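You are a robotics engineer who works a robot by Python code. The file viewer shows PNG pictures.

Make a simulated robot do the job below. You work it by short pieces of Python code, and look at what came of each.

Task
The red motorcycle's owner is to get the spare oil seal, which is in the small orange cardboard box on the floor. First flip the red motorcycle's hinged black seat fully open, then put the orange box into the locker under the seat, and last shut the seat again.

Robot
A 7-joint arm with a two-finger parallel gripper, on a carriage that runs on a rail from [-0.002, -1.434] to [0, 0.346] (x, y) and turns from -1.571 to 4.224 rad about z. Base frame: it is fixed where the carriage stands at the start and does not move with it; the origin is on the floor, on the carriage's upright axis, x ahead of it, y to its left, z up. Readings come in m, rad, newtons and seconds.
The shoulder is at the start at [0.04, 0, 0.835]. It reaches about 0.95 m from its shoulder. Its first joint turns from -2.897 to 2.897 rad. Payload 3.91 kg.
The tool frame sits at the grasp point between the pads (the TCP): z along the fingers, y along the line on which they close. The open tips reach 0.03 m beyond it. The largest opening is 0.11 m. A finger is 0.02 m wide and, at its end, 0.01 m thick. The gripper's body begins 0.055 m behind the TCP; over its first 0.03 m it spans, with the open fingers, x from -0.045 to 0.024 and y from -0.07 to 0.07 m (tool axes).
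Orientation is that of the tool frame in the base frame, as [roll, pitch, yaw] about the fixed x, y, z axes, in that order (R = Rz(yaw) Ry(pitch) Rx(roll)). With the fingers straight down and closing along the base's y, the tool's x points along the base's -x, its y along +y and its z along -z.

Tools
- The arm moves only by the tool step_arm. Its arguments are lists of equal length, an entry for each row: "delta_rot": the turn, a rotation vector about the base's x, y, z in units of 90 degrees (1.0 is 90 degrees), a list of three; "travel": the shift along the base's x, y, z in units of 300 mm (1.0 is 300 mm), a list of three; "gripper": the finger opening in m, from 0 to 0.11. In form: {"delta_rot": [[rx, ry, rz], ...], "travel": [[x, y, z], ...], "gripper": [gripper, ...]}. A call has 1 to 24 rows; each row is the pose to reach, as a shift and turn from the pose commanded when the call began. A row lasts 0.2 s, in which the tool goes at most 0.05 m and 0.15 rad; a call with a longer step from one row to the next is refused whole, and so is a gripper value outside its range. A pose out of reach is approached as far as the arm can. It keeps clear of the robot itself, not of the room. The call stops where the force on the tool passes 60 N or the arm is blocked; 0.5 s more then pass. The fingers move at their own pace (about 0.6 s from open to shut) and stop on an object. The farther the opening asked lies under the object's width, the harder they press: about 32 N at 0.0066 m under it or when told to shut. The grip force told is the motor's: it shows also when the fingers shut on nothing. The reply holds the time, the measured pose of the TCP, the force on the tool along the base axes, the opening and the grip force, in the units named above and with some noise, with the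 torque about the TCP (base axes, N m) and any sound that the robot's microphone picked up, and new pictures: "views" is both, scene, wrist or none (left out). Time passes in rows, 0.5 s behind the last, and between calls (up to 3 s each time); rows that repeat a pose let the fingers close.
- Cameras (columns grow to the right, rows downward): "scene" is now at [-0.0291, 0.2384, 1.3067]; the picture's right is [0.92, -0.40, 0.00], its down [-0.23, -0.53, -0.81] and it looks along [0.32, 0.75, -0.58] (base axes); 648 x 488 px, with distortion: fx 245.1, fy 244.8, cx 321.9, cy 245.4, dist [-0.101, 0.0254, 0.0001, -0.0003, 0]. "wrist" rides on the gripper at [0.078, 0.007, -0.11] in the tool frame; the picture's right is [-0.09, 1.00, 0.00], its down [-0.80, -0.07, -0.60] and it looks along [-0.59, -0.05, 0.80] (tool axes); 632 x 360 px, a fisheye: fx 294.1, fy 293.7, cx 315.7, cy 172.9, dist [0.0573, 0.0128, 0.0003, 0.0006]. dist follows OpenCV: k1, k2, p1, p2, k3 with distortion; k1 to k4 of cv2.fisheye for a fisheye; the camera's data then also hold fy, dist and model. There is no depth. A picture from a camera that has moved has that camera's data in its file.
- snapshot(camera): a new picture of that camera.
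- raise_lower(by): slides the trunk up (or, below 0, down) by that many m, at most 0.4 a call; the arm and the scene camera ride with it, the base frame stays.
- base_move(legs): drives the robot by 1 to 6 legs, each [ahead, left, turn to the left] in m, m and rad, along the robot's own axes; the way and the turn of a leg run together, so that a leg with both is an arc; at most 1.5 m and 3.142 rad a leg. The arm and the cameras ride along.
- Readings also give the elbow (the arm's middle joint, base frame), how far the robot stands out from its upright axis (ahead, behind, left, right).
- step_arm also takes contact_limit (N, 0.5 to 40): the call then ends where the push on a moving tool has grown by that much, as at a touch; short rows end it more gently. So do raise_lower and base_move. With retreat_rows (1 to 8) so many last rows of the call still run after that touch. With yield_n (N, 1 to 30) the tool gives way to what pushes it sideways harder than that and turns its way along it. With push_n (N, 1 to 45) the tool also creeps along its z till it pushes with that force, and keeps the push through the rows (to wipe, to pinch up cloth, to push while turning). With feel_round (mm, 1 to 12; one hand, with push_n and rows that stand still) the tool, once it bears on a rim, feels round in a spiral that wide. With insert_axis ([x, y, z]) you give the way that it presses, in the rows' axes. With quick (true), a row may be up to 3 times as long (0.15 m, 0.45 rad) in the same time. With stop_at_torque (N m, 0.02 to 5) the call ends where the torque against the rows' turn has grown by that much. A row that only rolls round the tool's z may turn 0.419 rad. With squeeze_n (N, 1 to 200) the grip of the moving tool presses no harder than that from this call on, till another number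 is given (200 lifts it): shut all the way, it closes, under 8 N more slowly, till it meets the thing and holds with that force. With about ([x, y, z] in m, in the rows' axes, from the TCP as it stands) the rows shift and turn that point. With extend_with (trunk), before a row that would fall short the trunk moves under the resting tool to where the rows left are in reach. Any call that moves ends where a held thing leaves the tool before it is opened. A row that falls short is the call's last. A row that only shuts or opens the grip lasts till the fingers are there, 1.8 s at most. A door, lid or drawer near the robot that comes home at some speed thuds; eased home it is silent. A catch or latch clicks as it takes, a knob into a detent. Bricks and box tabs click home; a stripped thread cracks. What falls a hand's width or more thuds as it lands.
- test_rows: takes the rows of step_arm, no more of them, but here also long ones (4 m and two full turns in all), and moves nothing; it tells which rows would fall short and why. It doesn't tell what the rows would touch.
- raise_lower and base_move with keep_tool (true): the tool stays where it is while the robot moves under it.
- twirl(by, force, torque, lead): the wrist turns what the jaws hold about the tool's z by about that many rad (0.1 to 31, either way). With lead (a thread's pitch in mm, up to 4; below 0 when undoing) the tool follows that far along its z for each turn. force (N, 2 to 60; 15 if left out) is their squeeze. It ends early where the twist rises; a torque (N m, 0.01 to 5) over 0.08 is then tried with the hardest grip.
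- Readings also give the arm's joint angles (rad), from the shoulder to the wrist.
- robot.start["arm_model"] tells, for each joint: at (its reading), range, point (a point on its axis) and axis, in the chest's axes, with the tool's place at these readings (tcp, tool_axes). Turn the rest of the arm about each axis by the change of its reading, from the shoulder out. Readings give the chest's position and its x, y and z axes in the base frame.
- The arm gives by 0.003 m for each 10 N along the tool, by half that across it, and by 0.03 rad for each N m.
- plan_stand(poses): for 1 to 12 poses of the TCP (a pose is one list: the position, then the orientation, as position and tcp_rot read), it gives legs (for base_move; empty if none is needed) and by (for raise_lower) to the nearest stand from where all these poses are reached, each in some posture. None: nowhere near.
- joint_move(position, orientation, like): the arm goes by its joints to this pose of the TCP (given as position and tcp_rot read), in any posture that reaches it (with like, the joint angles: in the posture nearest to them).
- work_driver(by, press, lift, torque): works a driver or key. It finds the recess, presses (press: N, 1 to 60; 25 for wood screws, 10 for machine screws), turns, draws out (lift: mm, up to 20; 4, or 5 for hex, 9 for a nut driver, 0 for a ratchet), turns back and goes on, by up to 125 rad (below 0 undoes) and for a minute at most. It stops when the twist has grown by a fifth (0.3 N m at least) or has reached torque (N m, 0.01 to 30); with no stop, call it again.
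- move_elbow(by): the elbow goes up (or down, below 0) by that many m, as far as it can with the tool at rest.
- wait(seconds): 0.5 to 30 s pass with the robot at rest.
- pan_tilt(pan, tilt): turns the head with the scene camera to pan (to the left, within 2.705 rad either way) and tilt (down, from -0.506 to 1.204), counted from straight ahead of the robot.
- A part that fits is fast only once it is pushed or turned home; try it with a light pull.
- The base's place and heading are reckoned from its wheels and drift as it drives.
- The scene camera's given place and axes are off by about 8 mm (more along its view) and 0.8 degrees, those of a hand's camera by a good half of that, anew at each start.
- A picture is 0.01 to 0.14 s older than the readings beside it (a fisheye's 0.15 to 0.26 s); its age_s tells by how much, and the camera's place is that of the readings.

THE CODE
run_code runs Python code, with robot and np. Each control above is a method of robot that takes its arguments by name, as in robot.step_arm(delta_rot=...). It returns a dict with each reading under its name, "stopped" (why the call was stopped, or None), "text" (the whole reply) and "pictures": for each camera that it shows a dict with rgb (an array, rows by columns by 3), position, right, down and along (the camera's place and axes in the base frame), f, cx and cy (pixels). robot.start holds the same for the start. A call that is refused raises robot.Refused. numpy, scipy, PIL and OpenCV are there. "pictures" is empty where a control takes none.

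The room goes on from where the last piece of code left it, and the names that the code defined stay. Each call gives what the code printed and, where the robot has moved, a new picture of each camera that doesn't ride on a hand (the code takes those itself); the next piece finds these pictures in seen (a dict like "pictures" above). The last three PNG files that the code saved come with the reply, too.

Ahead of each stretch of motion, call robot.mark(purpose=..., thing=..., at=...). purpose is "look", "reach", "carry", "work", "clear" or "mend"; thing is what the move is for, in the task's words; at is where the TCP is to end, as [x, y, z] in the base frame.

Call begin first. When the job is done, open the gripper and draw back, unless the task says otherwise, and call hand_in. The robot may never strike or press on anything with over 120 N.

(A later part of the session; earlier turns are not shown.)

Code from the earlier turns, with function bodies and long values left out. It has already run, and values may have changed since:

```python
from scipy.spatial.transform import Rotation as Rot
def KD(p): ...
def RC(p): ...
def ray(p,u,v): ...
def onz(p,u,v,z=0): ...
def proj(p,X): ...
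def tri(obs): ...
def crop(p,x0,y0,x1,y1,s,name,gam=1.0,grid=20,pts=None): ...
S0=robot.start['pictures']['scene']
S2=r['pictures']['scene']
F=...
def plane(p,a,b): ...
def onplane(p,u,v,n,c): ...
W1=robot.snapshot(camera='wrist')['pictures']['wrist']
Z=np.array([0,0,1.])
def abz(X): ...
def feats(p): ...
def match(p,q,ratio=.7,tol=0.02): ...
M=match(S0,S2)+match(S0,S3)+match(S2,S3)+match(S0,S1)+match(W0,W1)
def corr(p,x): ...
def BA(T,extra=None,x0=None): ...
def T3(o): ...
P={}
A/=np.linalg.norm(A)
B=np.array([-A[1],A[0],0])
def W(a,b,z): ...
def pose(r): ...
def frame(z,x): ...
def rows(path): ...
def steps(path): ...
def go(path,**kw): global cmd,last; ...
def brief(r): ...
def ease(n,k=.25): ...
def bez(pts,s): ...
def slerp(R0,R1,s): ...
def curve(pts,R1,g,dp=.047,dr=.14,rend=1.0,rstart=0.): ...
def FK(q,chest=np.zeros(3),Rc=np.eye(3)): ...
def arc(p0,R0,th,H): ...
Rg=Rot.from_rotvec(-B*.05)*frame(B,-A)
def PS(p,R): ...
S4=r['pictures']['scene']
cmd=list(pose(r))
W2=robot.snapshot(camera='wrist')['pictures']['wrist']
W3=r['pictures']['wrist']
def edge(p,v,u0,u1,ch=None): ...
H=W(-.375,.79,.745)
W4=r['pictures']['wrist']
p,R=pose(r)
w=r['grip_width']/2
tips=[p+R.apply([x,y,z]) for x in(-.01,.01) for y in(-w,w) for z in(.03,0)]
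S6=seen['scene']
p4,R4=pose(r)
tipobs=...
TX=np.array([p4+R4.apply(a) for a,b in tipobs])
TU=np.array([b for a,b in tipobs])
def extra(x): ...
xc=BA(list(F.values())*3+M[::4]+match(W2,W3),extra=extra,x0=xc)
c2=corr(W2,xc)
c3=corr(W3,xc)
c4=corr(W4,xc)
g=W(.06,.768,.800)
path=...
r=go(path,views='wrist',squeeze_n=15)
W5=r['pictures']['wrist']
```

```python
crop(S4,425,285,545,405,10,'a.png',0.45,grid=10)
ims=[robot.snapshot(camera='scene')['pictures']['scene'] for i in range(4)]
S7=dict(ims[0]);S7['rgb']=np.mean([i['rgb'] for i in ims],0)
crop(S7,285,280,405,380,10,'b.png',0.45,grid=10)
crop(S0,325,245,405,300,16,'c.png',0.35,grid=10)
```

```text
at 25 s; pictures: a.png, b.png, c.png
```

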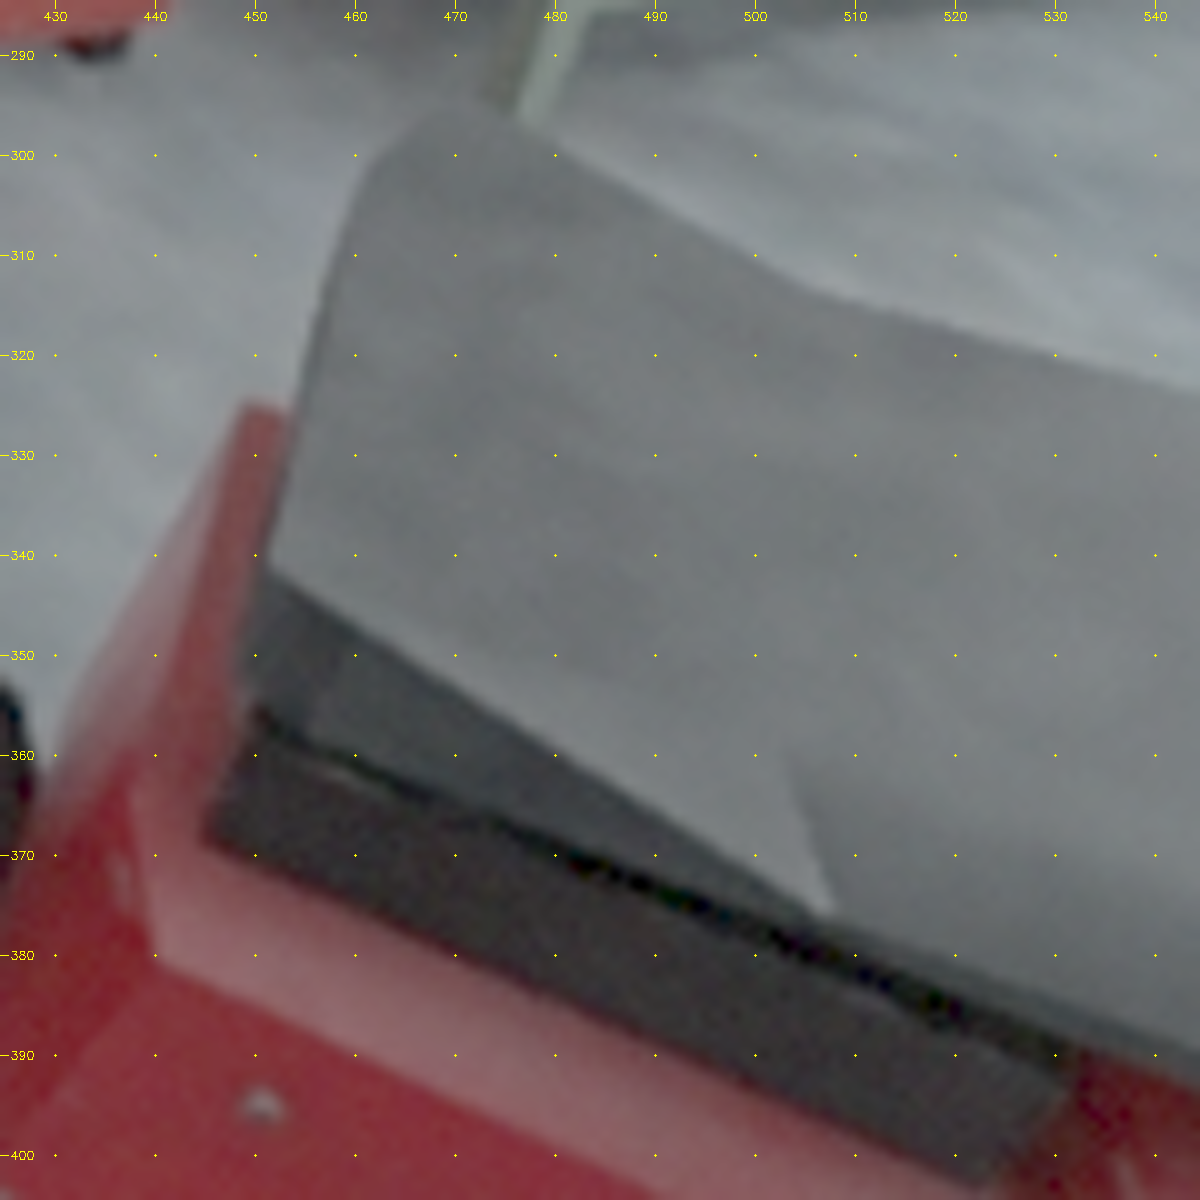

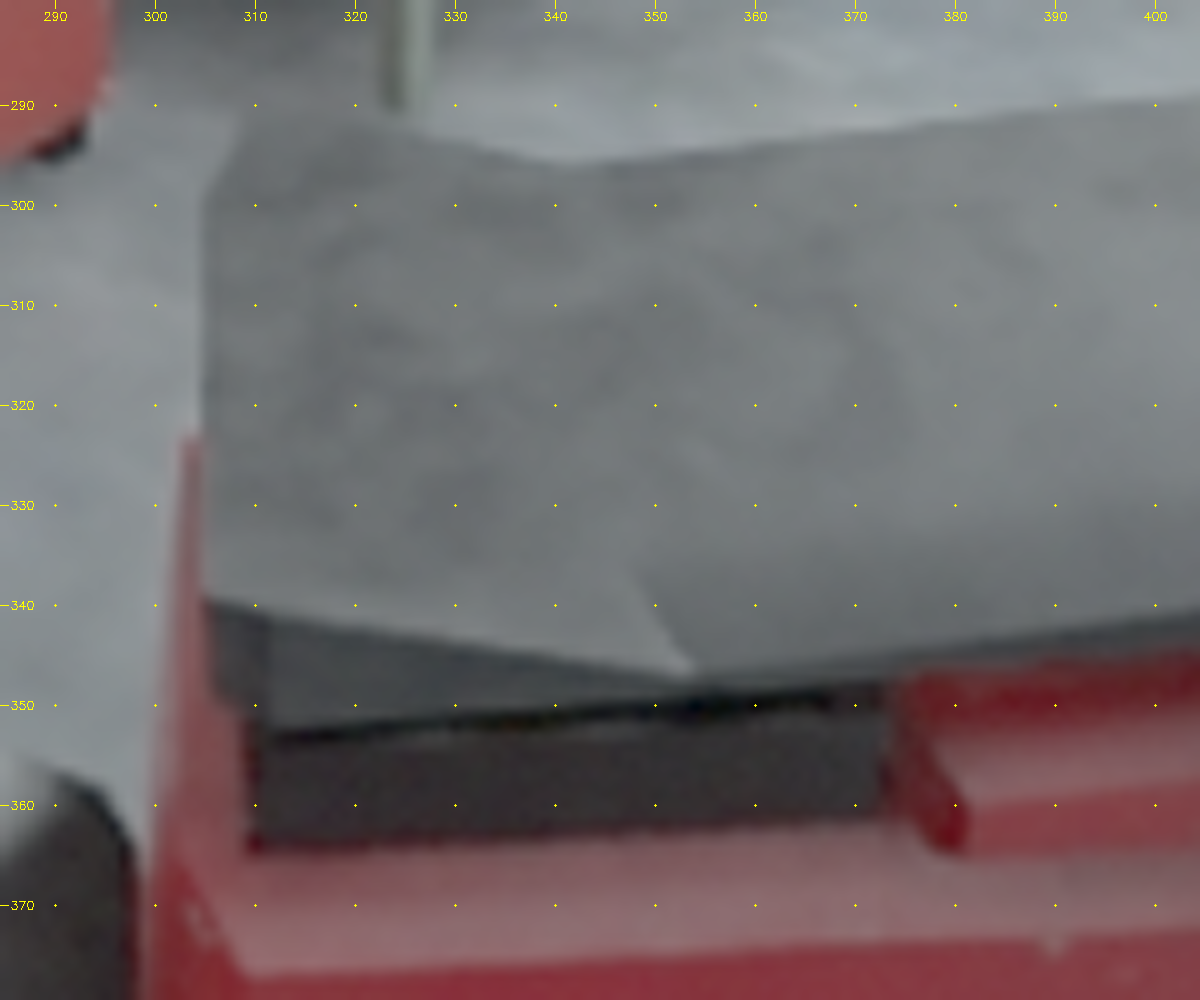

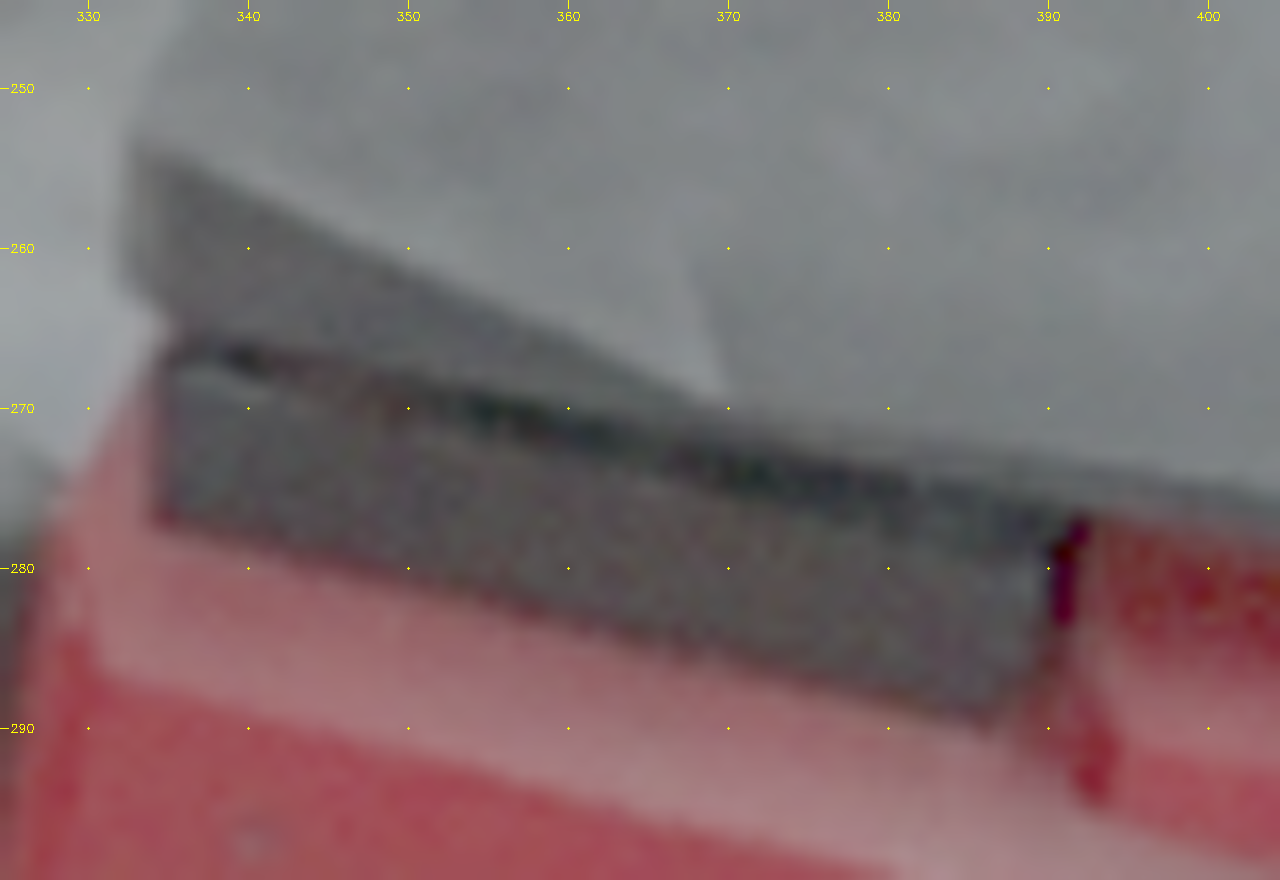

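```python
c5=corr(W5,xc)
print('band',[abz(onplane(c2,*edge(W2,v,u-4,u+4),B,.817)) for u,v in [(268,5),(280,100),(297,205)]])
print('top',[abz(onplane(c2,*edge(W2,v,u-4,u+4),B,.81)) for u,v in [(349,5),(350,100),(351,205)]])
print('tank',[abz(onplane(c2,u,v,B,.817)) for u,v in [(243,5),(258,100),(278,205)]])
Rg=Rot.from_rotvec(-B*.035)*frame(B,-A)
g=W(.23,.803,.796)
tp=[(W(.23,.76,.796),Rg,.08),(g,Rg,.08)]+[(*arc(g,Rg,th,H),.05) for th in np.arange(.1,2.1,.1)]
print(len(tp),robot.test_rows(**rows(tp))['text'])
crop(S2,340,250,430,320,14,'a.png',0.5,grid=10,pts=proj(corr(S2,xc),[W(.23,.776,.79),W(.23,.817,.74)]))
```

```text
band [array([-0.0035,  0.817 ,  0.7579]), array([0.0781, 0.817 , 0.7612]), array([0.2033, 0.817 , 0.766 ])]
top [array([-0.001 ,  0.81  ,  0.8205]), array([0.078 , 0.81  , 0.8223]), array([0.2   , 0.81  , 0.8242])]
tank [array([-0.0053,  0.817 ,  0.7393]), array([0.0767, 0.817 , 0.7414]), array([0.2024, 0.817 , 0.745 ])]
22 every row is in reach
at 25 s; pictures: scene, a.png
```

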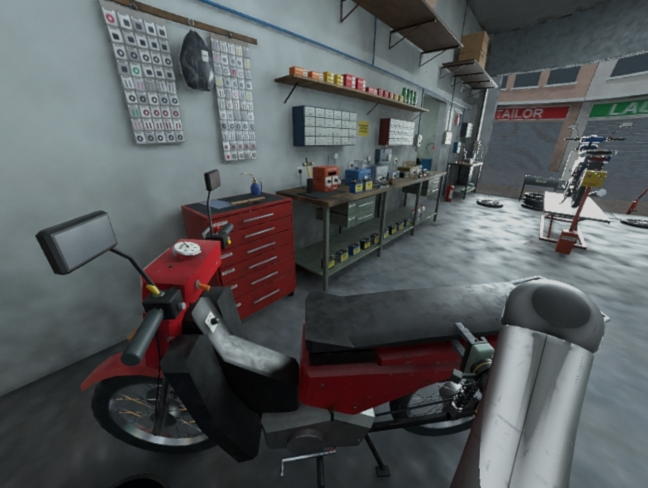

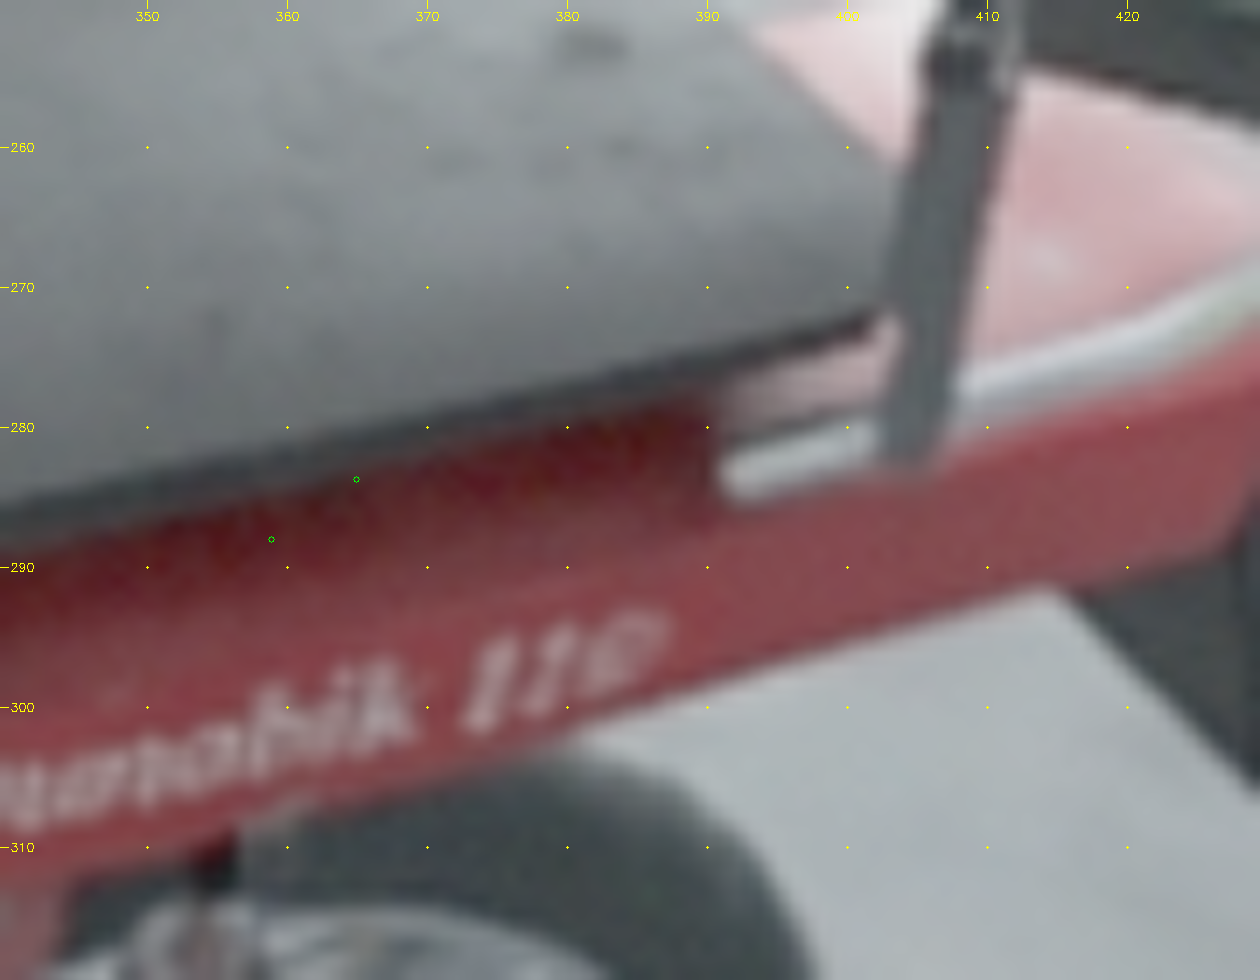

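```python
g=W(.23,.804,.797)
robot.mark(purpose='mend',thing='black seat',at=g.tolist())
p0=cmd[0].copy();R0=cmd[1]
path=[(p0-B*.003-Z*.002,R0,.073),(p0-B*.008-Z*.005,R0,.073)]
path+=[(bez([path[1][0],W(.22,.755,.797),W(.23,.772,.797)],s),slerp(R0,Rg,s),.073) for s in ease(8)]
print(steps(path))
r=go(path,squeeze_n=200);brief(r)
path=[(cmd[0]+(g-cmd[0])*s,Rg,.073) for s in np.linspace(.2,1,5)]
r=go(path,contact_limit=6,views='wrist');brief(r)
W6=r['pictures']['wrist'];crop(W6,190,40,400,220,6,'a.png',0.5,grid=20)
```

```text
(np.float64(0.03829994707142608), 0.0023809523809525794)
stopped: None t 27.8 pos [0.7039 0.3903 0.7985] abz [0.2305 0.7712 0.7985] F [0.1, 0.5, -0.5] Fabz [-0.278   0.4274 -0.5   ] M [0.01, 0.0, -0.02] grip 0.073 0.1 q [0.955, 0.845, -0.246, 1.672, 2.117, 1.391, -0.969] elbow [0.3304, 0.345, 1.0619] err [-0.0002 -0.0009  0.0015] [ 0.0049 -0.0047  0.0087]
stopped: None t 29.4 pos [0.7246 0.4145 0.8   ] abz [0.2284 0.8029 0.8   ] F [-0.1, -0.3, -0.5] Fabz [ 0.1382 -0.2844 -0.5   ] M [-0.04, -0.01, -0.02] grip 0.073 0.1 q [0.927, 0.873, -0.225, 1.606, 2.143, 1.335, -0.949] elbow [0.3379, 0.3526, 1.0505] err [-0.0019  0.0004  0.003 ] [ 0.0049 -0.0047  0.0087]
at 29 s; pictures: scene, a.png
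```

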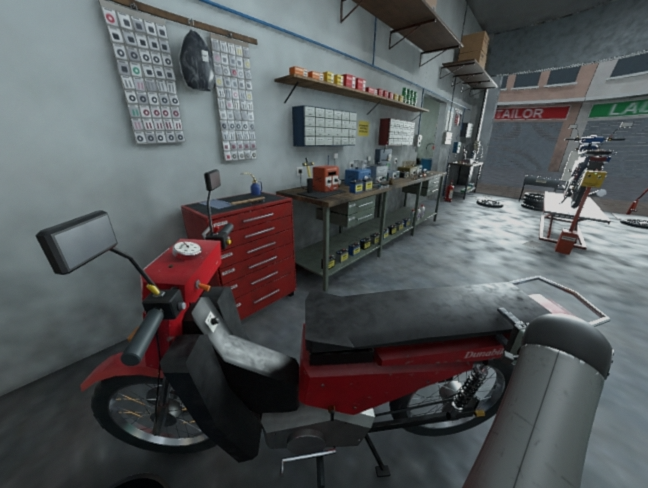

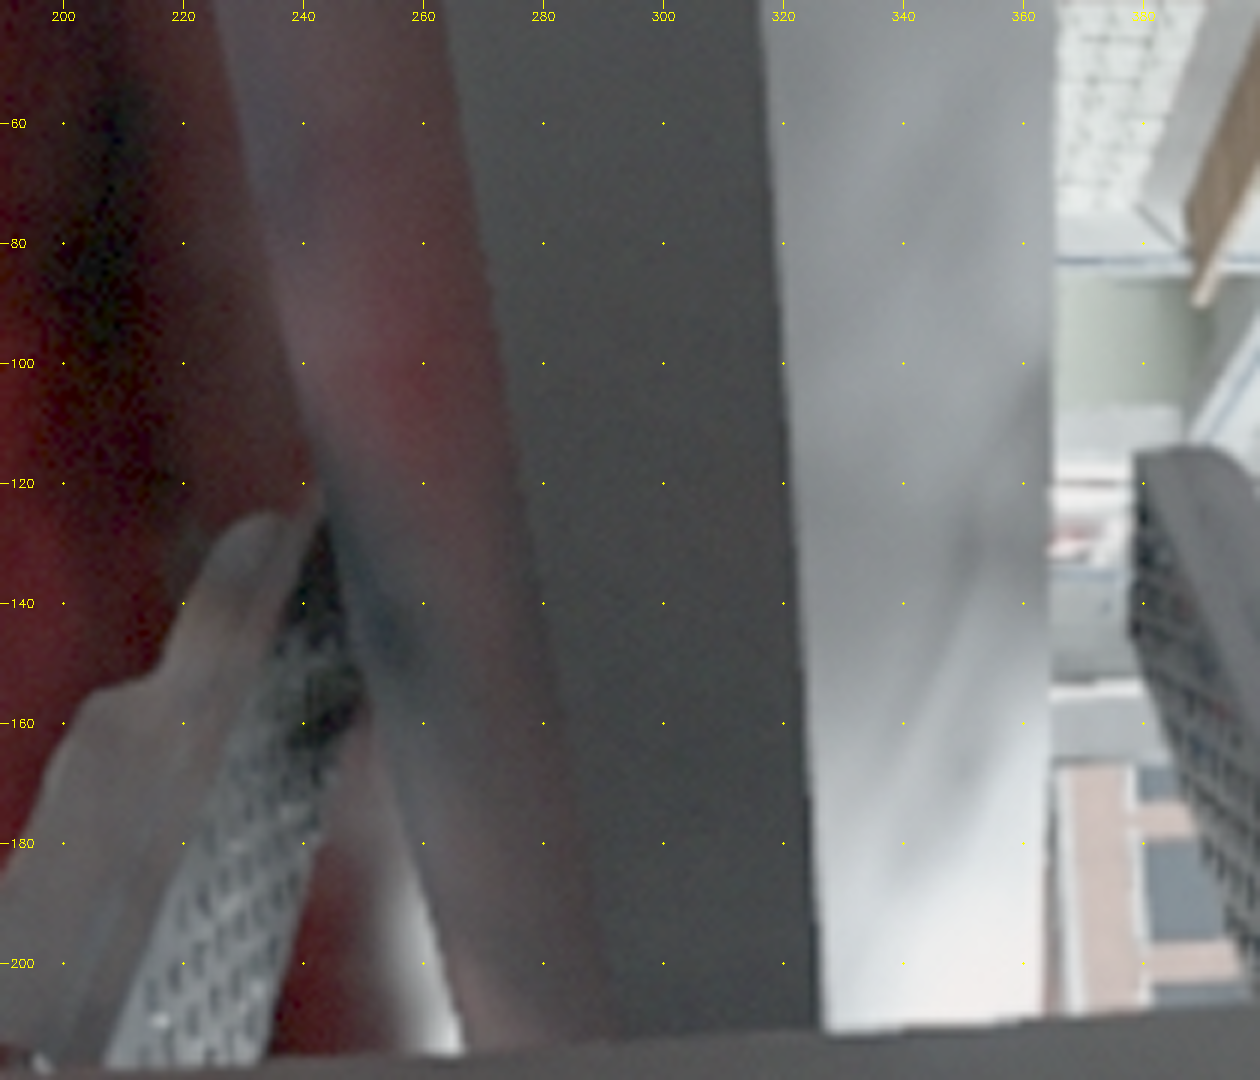

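```python
cmd=list(pose(r));g=W(.229,.803,.799)
path=[(*arc(g,Rg,th,H),.067) for th in [0.01,.025,.04,.055,.07,.085]]
robot.mark(purpose='work',thing='black seat',at=arc(g,Rg,1.6,H)[0].tolist())
r=go(path,contact_limit=38,views='wrist');brief(r);print(r['text'].split('\n')[-2:])
W7=r['pictures']['wrist'];crop(W7,0,0,632,360,2,'b.png',0.6,grid=40)
```

```text
stopped: None t 31.9 pos [0.7211 0.4184 0.8341] abz [0.2231 0.8033 0.8341] F [5.7, -0.6, -29.2] Fabz [  4.4953   3.5556 -29.2   ] M [0.16, 0.19, 0.08] grip 0.0714 15.2 q [0.902, 0.784, -0.244, 1.642, 2.128, 1.281, -0.963] elbow [0.3185, 0.3597, 1.0794] err [ 0.0008 -0.0004 -0.016 ] [ 0.0019  0.0291 -0.0116]
['head pan, tilt: [-0.15, 0.421]', 'stops so far: 1, the hardest at 76 N']
at 32 s; pictures: scene, b.png
```

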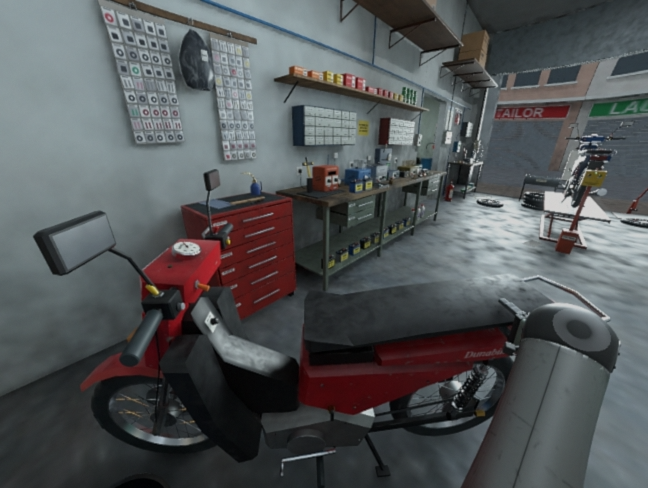

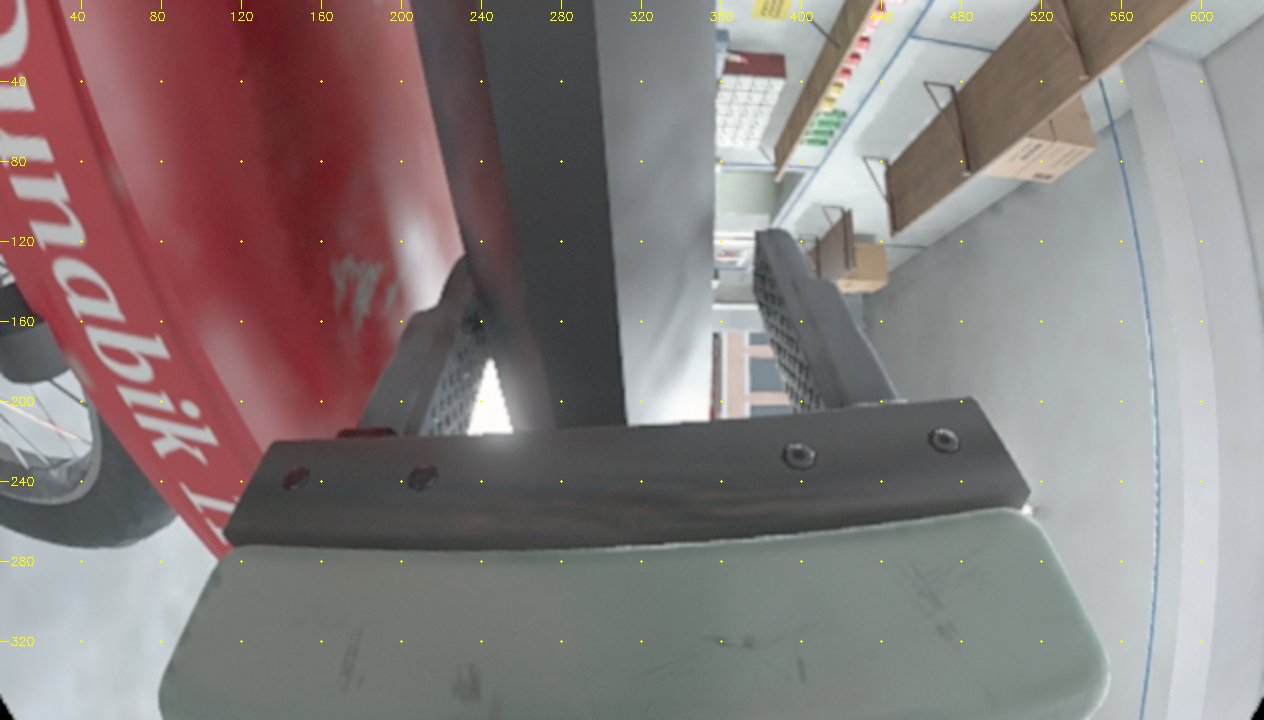

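```python
def arcpath(t0,t1,n,w,k=.25): return [(*arc(g,Rg,t0+(t1-t0)*s,H),w) for s in ease(n,k)]
path=arcpath(.085,.95,18,.063);print(steps(path))
r=go(path,views='wrist');brief(r);print(r['text'].split('\n')[-2:])
W8=r['pictures']['wrist'];crop(W8,0,0,632,360,2,'b.png',0.6,grid=40);r8=r
```

```text
(np.float64(0.03699911749112456), 0.061022927689594775)
stopped: None t 35.8 pos [0.5238 0.6093 1.2645] abz [-0.0514  0.8019  1.2645] F [18.6, -16.2, -3.5] Fabz [24.6249  1.4185 -3.5   ] M [-0.11, -0.09, -0.06] grip 0.0663 11.7 q [0.469, -0.091, -0.145, 1.632, 1.506, 0.487, -0.929] elbow [0.0296, 0.3655, 1.2153] err [ 0.0108 -0.0121 -0.0032] [ 0.0003 -0.0003 -0.0278]
['head pan, tilt: [-0.15, 0.421]', 'stops so far: 1, the hardest at 76 N']
at 36 s; pictures: scene, b.png
```

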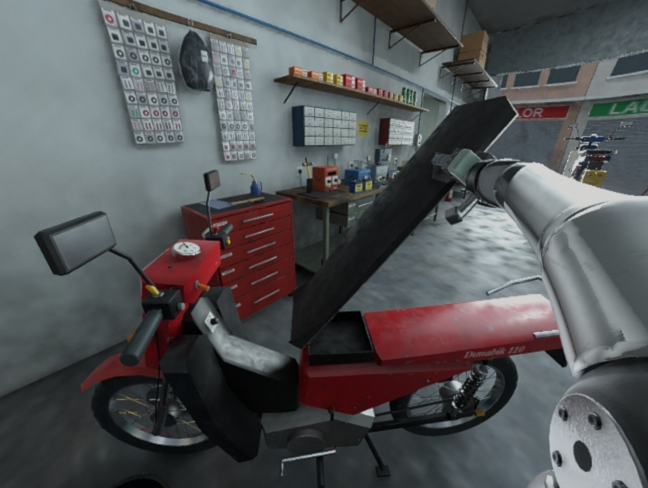

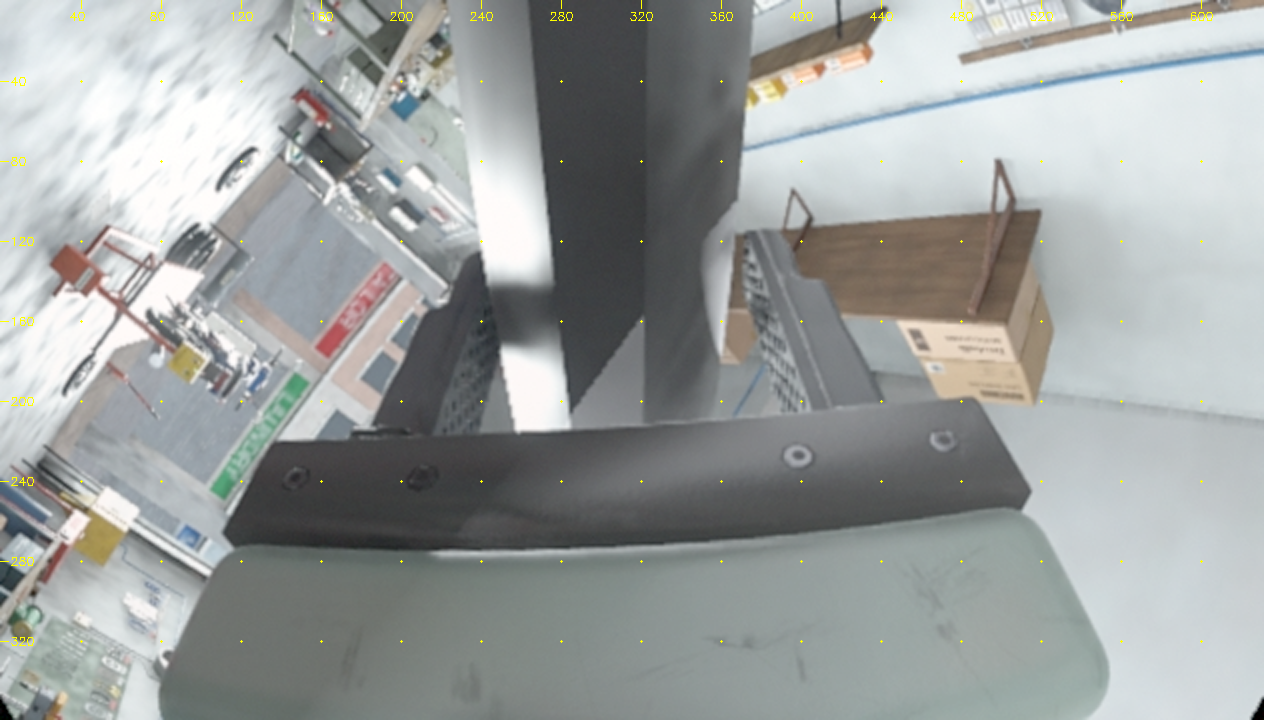

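```python
def avg(cam,n=4):
    ims=[robot.snapshot(camera=cam)['pictures'][cam] for i in range(n)]
    q=dict(ims[-1]);q['rgb']=np.mean([i['rgb'] for i in ims],0).round().astype(np.uint8);return q
S8=avg('scene')
crop(S8,275,260,405,380,10,'a.png',0.4,grid=10)
crop(S8,420,85,540,205,10,'b.png',0.5,grid=10)
```

```text
at 36 s; pictures: a.png, b.png
```

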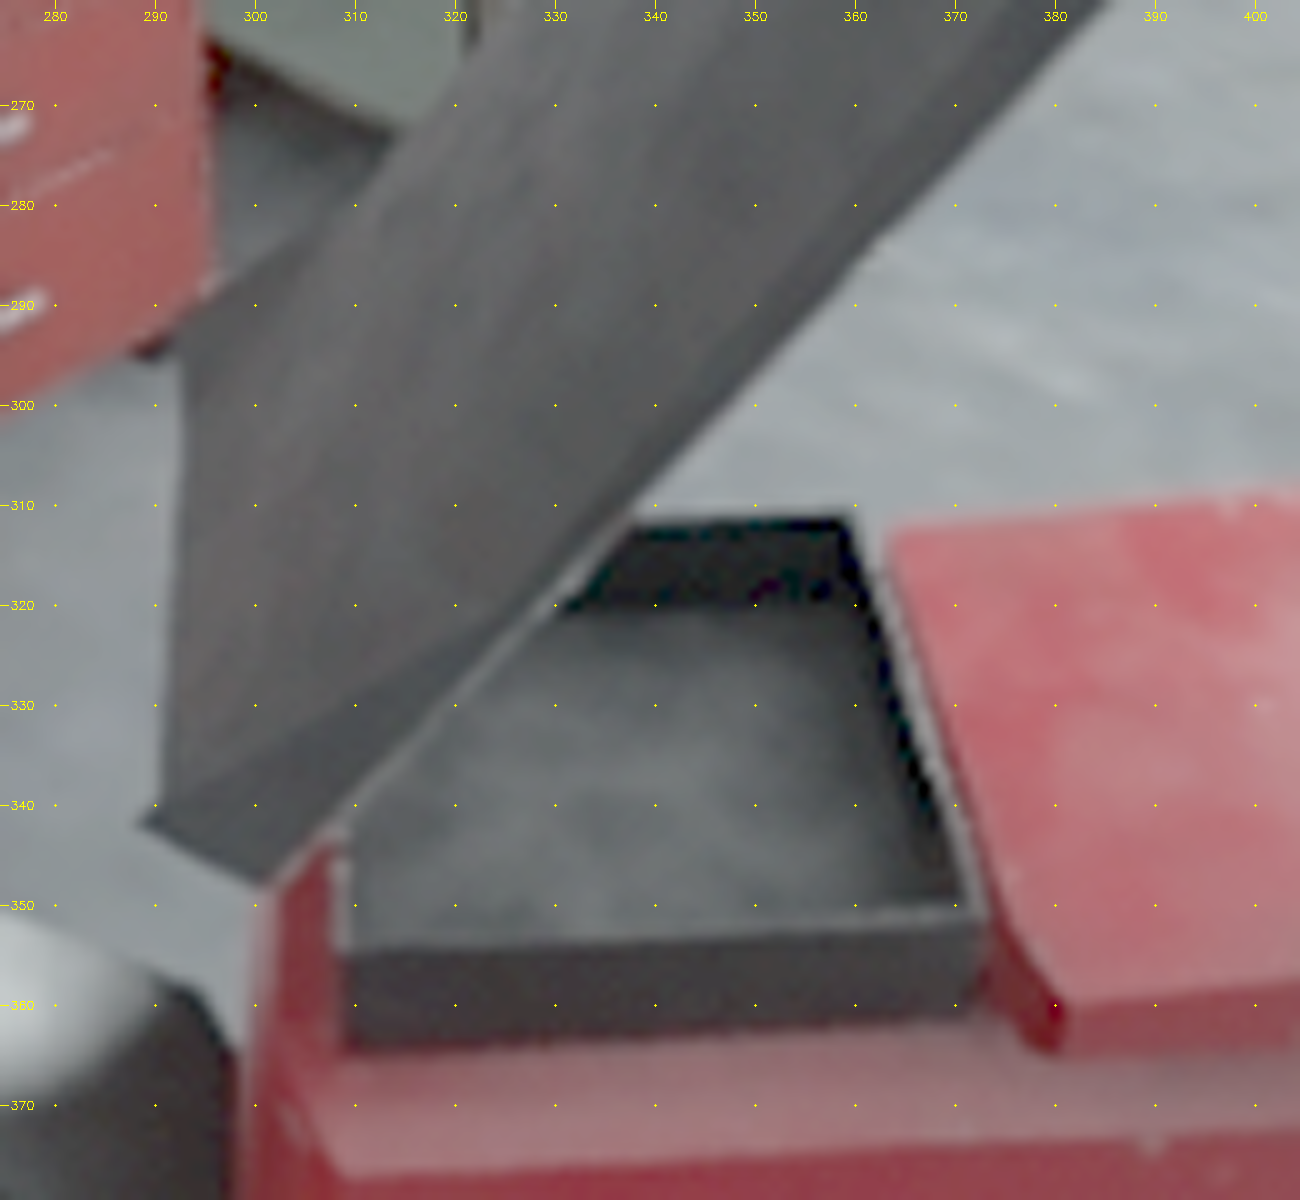

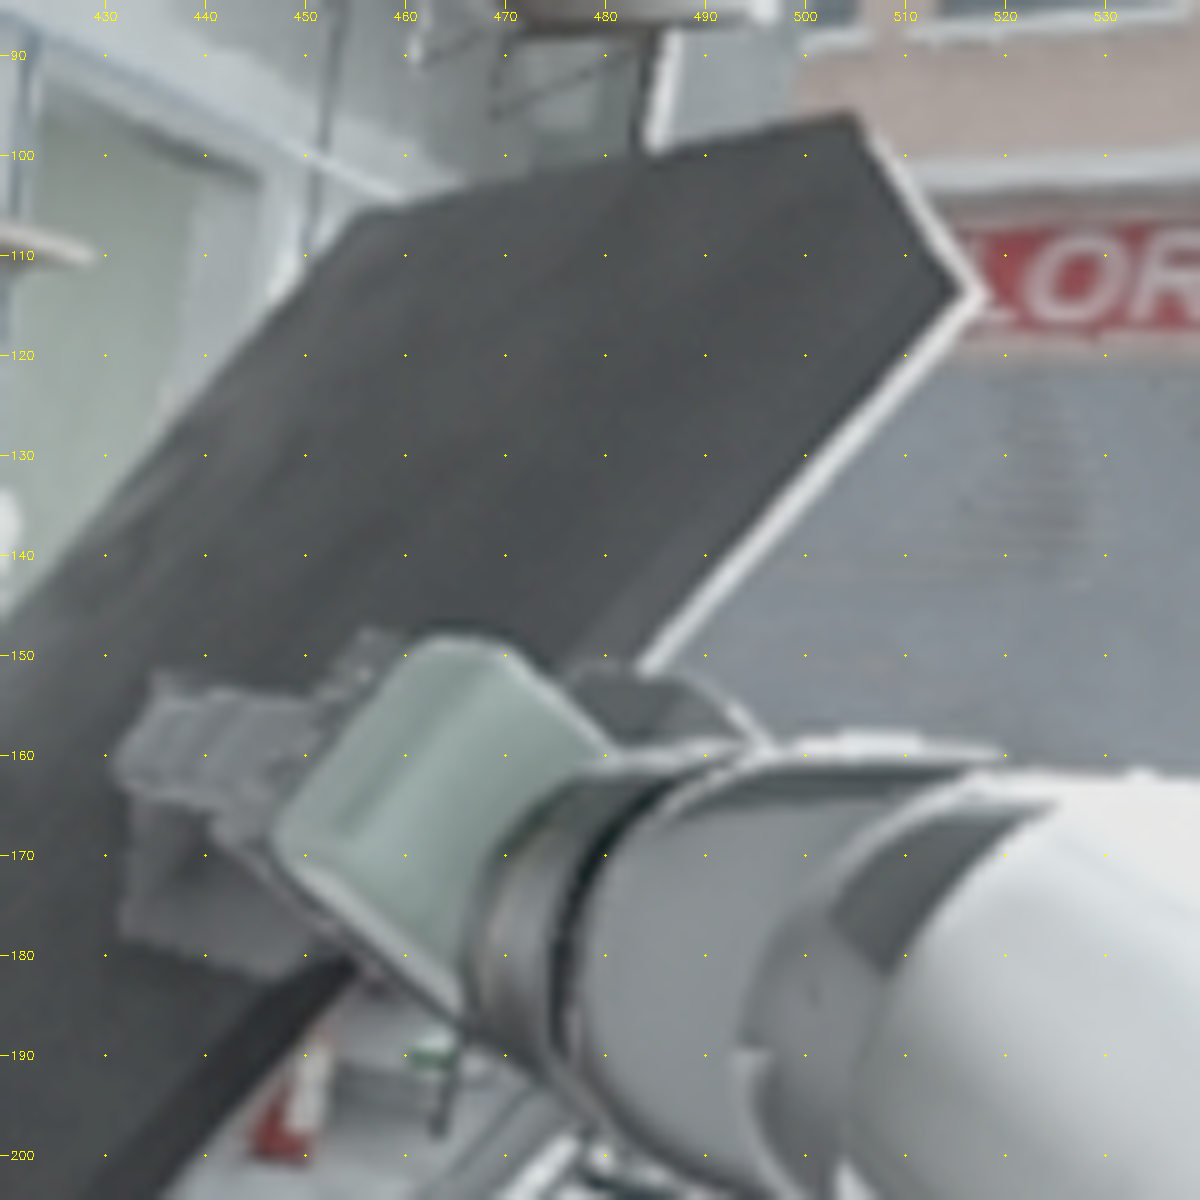

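```python
c8=corr(S8,xc);c7=corr(S7,xc)
def ob(c,u,v,b): return abz(onplane(c,u,v,B,b))
pairs=[(ob(c7,311.5,341,.776),ob(c8,288.3,342,.776)),(ob(c7,311.5,352.5,.776),ob(c8,300.5,348.3,.776)),(ob(c7,354.5,347,.776),ob(c8,326,320.5,.776)),(abz(P['rear_low']),ob(c8,515.5,113.7,.776)),(abz(P['rear_top']),ob(c8,504.7,95.5,.806))]
for a_,b_ in pairs: print(a_,b_)
z0=np.array([a_[0]+1j*a_[2] for a_,b_ in pairs]);z1=np.array([b_[0]+1j*b_[2] for a_,b_ in pairs])
e=np.vdot(z0-z0.mean(),z1-z1.mean());e/=abs(e);h=(z1.mean()-e*z0.mean())/(1-e);print(np.angle(e),h,np.abs(h+e*(z0-h)-z1))
print('locker near top',ob(c8,308,354.7,.802),ob(c8,373,351.7,.802),'bot',ob(c8,309,364.7,.802),ob(c8,372,361,.802))
zt=ob(c8,308,354.7,.802)[2]
print('far',abz(onz(c8,359.5,311,zt)),'floor far',ob(c8,345,320,1.01))
```

```text
[-0.374  0.776  0.81 ] [-0.4367  0.776   0.8095]
[-0.3747  0.776   0.7651] [-0.404   0.776   0.7837]
[-0.2517  0.776   0.7794] [-0.333   0.776   0.8821]
[0.3788 0.7768 0.8113] [0.0496 0.776  1.3835]
[0.4015 0.8066 0.8311] [0.0395 0.806  1.4202]
0.8732927790556357 (-0.40523067831426224+0.7423482848208853j) [0.0004 0.0036 0.0027 0.0057 0.006 ]
locker near top [-0.3841  0.802   0.7278] [-0.1849  0.802   0.7268] bot [-0.3822  0.802   0.6834] [-0.1838  0.802   0.6853]
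far [-0.1895  0.9975  0.7278] floor far [-0.2404  1.01    0.6762]
at 36 s; pictures: none, as the robot has not moved
```

```python
H=W(-.403,.79,.742)
ths=np.linspace(.913,1.72,21)[1:]
pa,Ra=arc(g,Rg,.913,H);dp=cmd[0]-pa;print(abz(dp))
path=[(arc(g,Rg,t,H)[0]+dp*max(0,1-(i+1)/3),arc(g,Rg,t-.015,H)[1],.063) for i,t in enumerate(ths)]
print(steps(path))
r=go(path,contact_limit=14,views='wrist');brief(r);print(r['text'].split('\n')[-3:])
def ang(p): 
    d=abz(p-H);d0=abz(g-H);return np.arctan2(d[2],d[0])-np.arctan2(d0[2],d0[0]),np.hypot(d[0],d[2])
print(ang(pose(r)[0]))
W9=r['pictures']['wrist'];crop(W9,0,0,632,360,2,'b.png',0.6,grid=40)
```

```text
[-0.0059  0.     -0.0093]
(np.float64(0.025800267222387707), 0.04035000000000035)
stopped: stopped in row 3: the force on the tool changed by as much as was asked; the commanded pose now lies on the row's line, as far along as the tool got t 39.3 pos [0.4797 0.6514 1.3018] abz [-0.1124  0.8011  1.3018] F [0.5, 0.3, 0.1] Fabz [0.1478 0.564  0.1   ] M [-0.02, 0.02, -0.01] grip 0.0757 0.0 q [0.442, -0.134, -0.038, 1.571, 1.225, 0.386, -0.66] elbow [0.0137, 0.3666, 1.2146] err [0. 0. 0.] [0. 0. 0.]
['head pan, tilt: [-0.15, 0.421]', 'stops so far: 1, the hardest at 76 N', "stopped in row 3: the force on the tool changed by as much as was asked; the commanded pose now lies on the row's line, as far along as the tool got"]
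(np.float64(1.0019619015982786), np.float64(0.630754937513681))
at 39 s; pictures: scene, b.png
```

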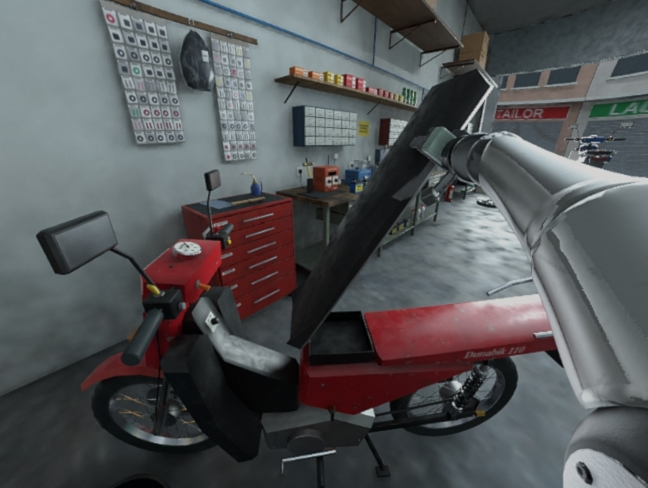

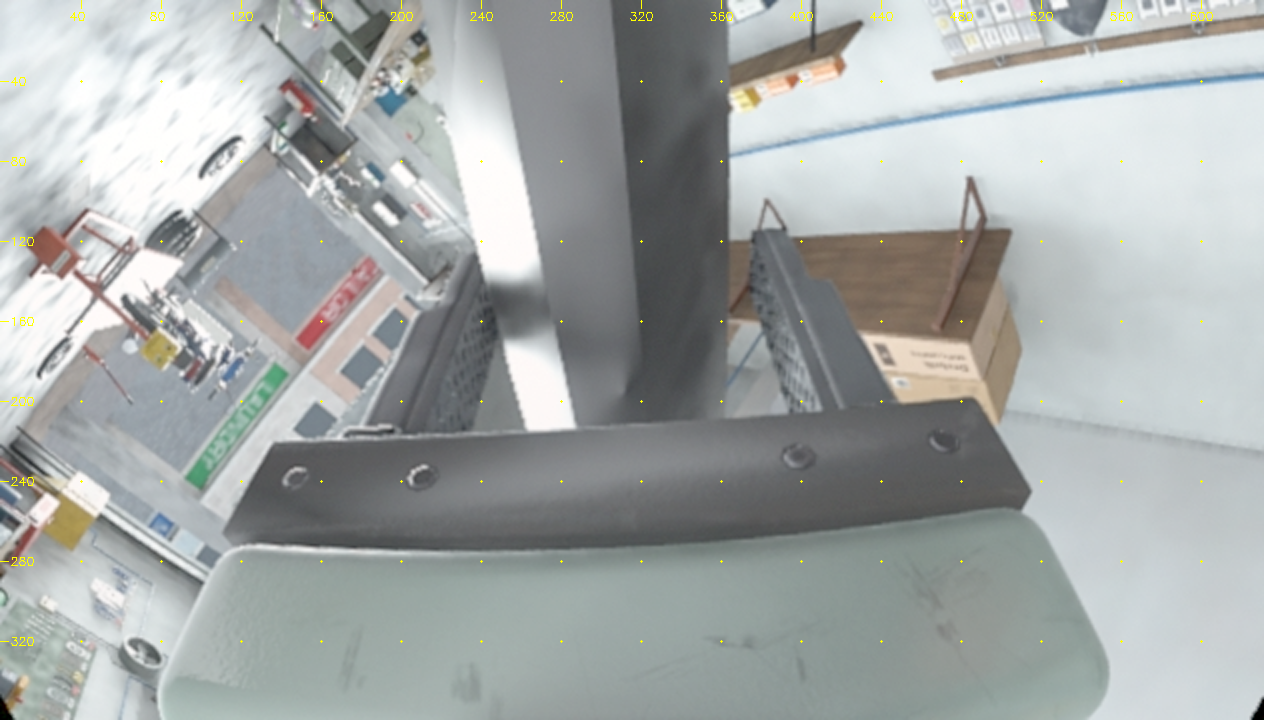

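```python
t0=ang(cmd[0])[0]
ths=np.linspace(t0,1.72,19)[1:]
pa,Ra=arc(g,Rg,t0,H);dp=cmd[0]-pa;print(abz(dp))
g=W(.226,.802,.799)
path=[(arc(g,Rg,t,H)[0],arc(g,Rg,t-.02,H)[1],.065) for i,t in enumerate(ths)]
print(steps(path))
r=go(path,contact_limit=32,views='wrist');brief(r);print(r['text'].split('\n')[-3:])
print(ang(pose(r)[0]))
W9=r['pictures']['wrist'];crop(W9,0,0,632,360,2,'b.png',0.6,grid=40)
```

```text
[-0.0018 -0.0019 -0.0034]
(np.float64(0.025473539412421475), 0.03989100546676268)
stopped: stopped in row 10: the force on the tool changed by as much as was asked; the commanded pose now lies on the row's line, as far along as the tool got t 49.2 pos [0.347  0.7838 1.3645] abz [-0.2998  0.803   1.3645] F [5.3, -10.2, 0.7] Fabz [10.9203 -3.5886  0.7   ] M [-0.02, 0.0, -0.13] grip 0.0668 5.9 q [0.965, -0.204, 0.829, 1.37, 0.049, 0.344, 0.323] elbow [-0.023, 0.4044, 1.2119] err [0. 0. 0.] [0. 0. 0.]
['head pan, tilt: [-0.15, 0.421]', 'stops so far: 1, the hardest at 76 N', "stopped in row 10: the force on the tool changed by as much as was asked; the commanded pose now lies on the row's line, as far along as the tool got"]
(np.float64(1.3161299901016945), np.float64(0.6309968705891661))
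at 49 s; pictures: scene, b.png
```

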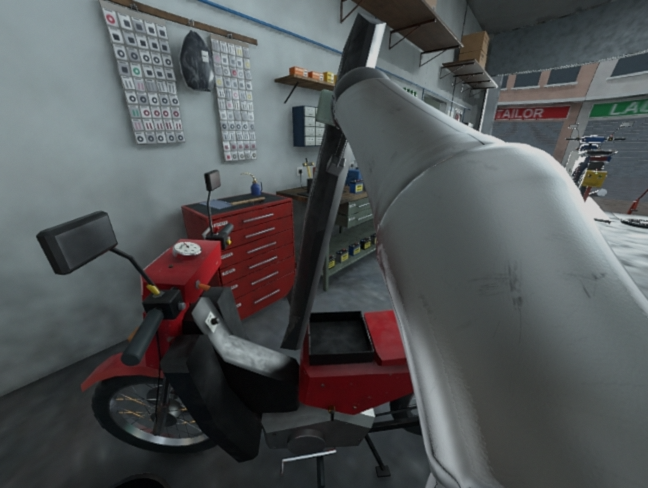

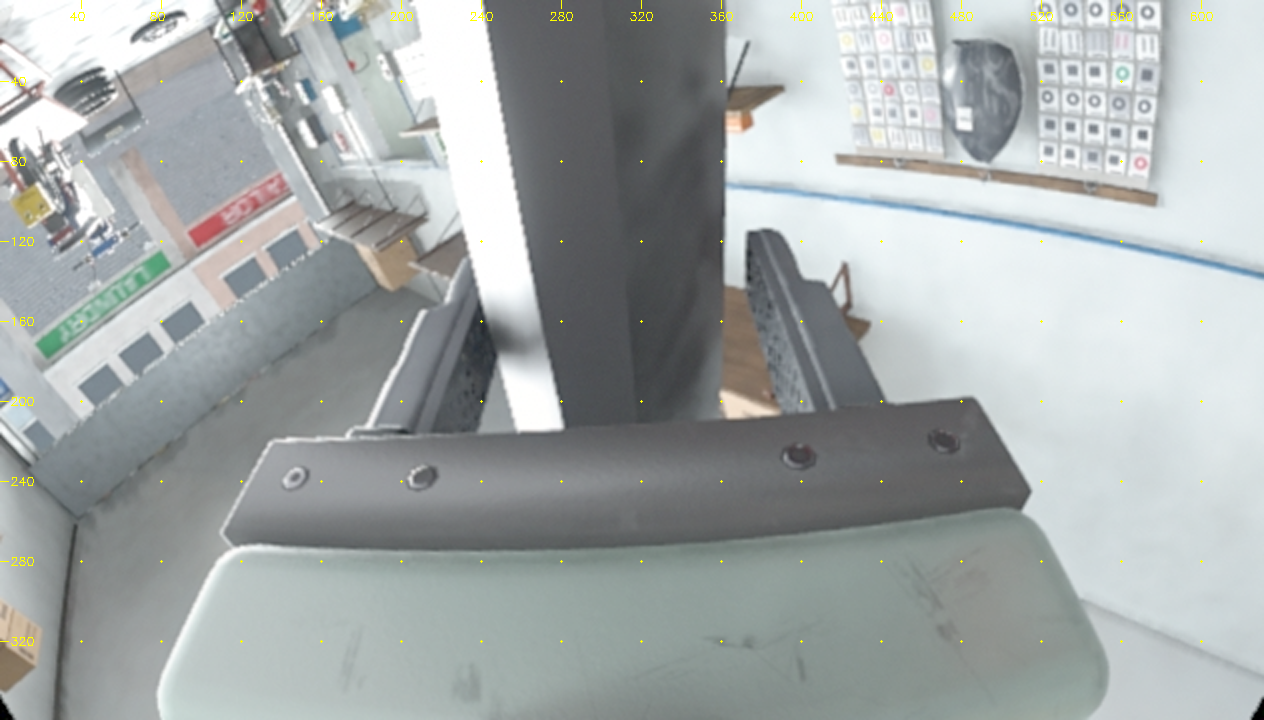

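```python
t0,rr=ang(cmd[0]);p0,R0=cmd
path=[(*arc(p0,R0,t,H),.065) for t in (.007,.014,.021,.021,.021)]
r=go(path);brief(r);print(r['text'].split('\n')[-3:]);print(ang(pose(r)[0]))
S9=avg('scene')
```

```text
stopped: None t 50.3 pos [0.3462 0.7859 1.3641] abz [-0.3018  0.804   1.3641] F [15.1, -22.5, -5.2] Fabz [26.5263 -5.5331 -5.2   ] M [0.14, 0.18, -0.23] grip 0.0691 13.9 q [1.011, -0.209, 0.876, 1.361, 0.01, 0.356, 0.356] elbow [-0.026, 0.4071, 1.2134] err [ 0.0086 -0.0071 -0.0024] [ 0.0019  0.0107 -0.0134]
['chest axes: [[0.6244, 0.7811, 0.0007], [-0.7811, 0.6244, 0.0028], [0.0018, -0.0023, 1.0]]', 'head pan, tilt: [-0.15, 0.421]', 'stops so far: 1, the hardest at 76 N']
(np.float64(1.319219431741015), np.float64(0.6302715998130484))
at 50 s; pictures: scene
```

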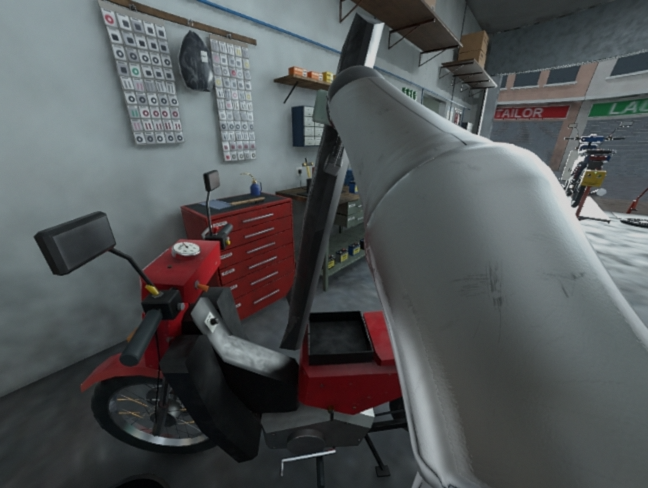

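```python
open_p,open_R=p0.copy(),R0;open_q=r['joint angles']
pc,Rc_=arc(p0,R0,-.002,H)
end=pc-B*.11-Z*.01
robot.mark(purpose='clear',thing='black seat',at=end.tolist())
path=[(pc,Rc_,.085),(pc-B*.004,Rc_,.085)]+[(pc+(end-pc)*s,Rc_,.085) for s in (.2,.5,.82,1)]
r=go(path);brief(r)
S10=avg('scene')
robot.mark(purpose='look',thing='orange box',at=end.tolist())
r2=robot.pan_tilt(pan=1.55,tilt=0.95);S11=avg('scene');print(S11['position'])
crop(S10,0,0,648,488,2,'a.png',0.6,grid=40)
crop(S11,0,0,648,488,2,'b.png',0.7,grid=40)
```

```text
stopped: None t 53.2 pos [0.267  0.7098 1.3543] abz [-0.3053  0.6942  1.3543] F [1.1, -0.2, 1.2] Fabz [0.9264 0.626  1.2   ] M [-0.01, -0.01, -0.02] grip 0.0847 0.0 q [1.319, -0.684, 0.571, 1.62, 1.269, 0.73, -0.508] elbow [-0.1621, 0.4831, 1.1499] err [-0.004   0.0055  0.    ] [-0.0067 -0.0019  0.0114]
[-0.2197  0.432   1.2771]
at 55 s; pictures: scene, a.png, b.png
```

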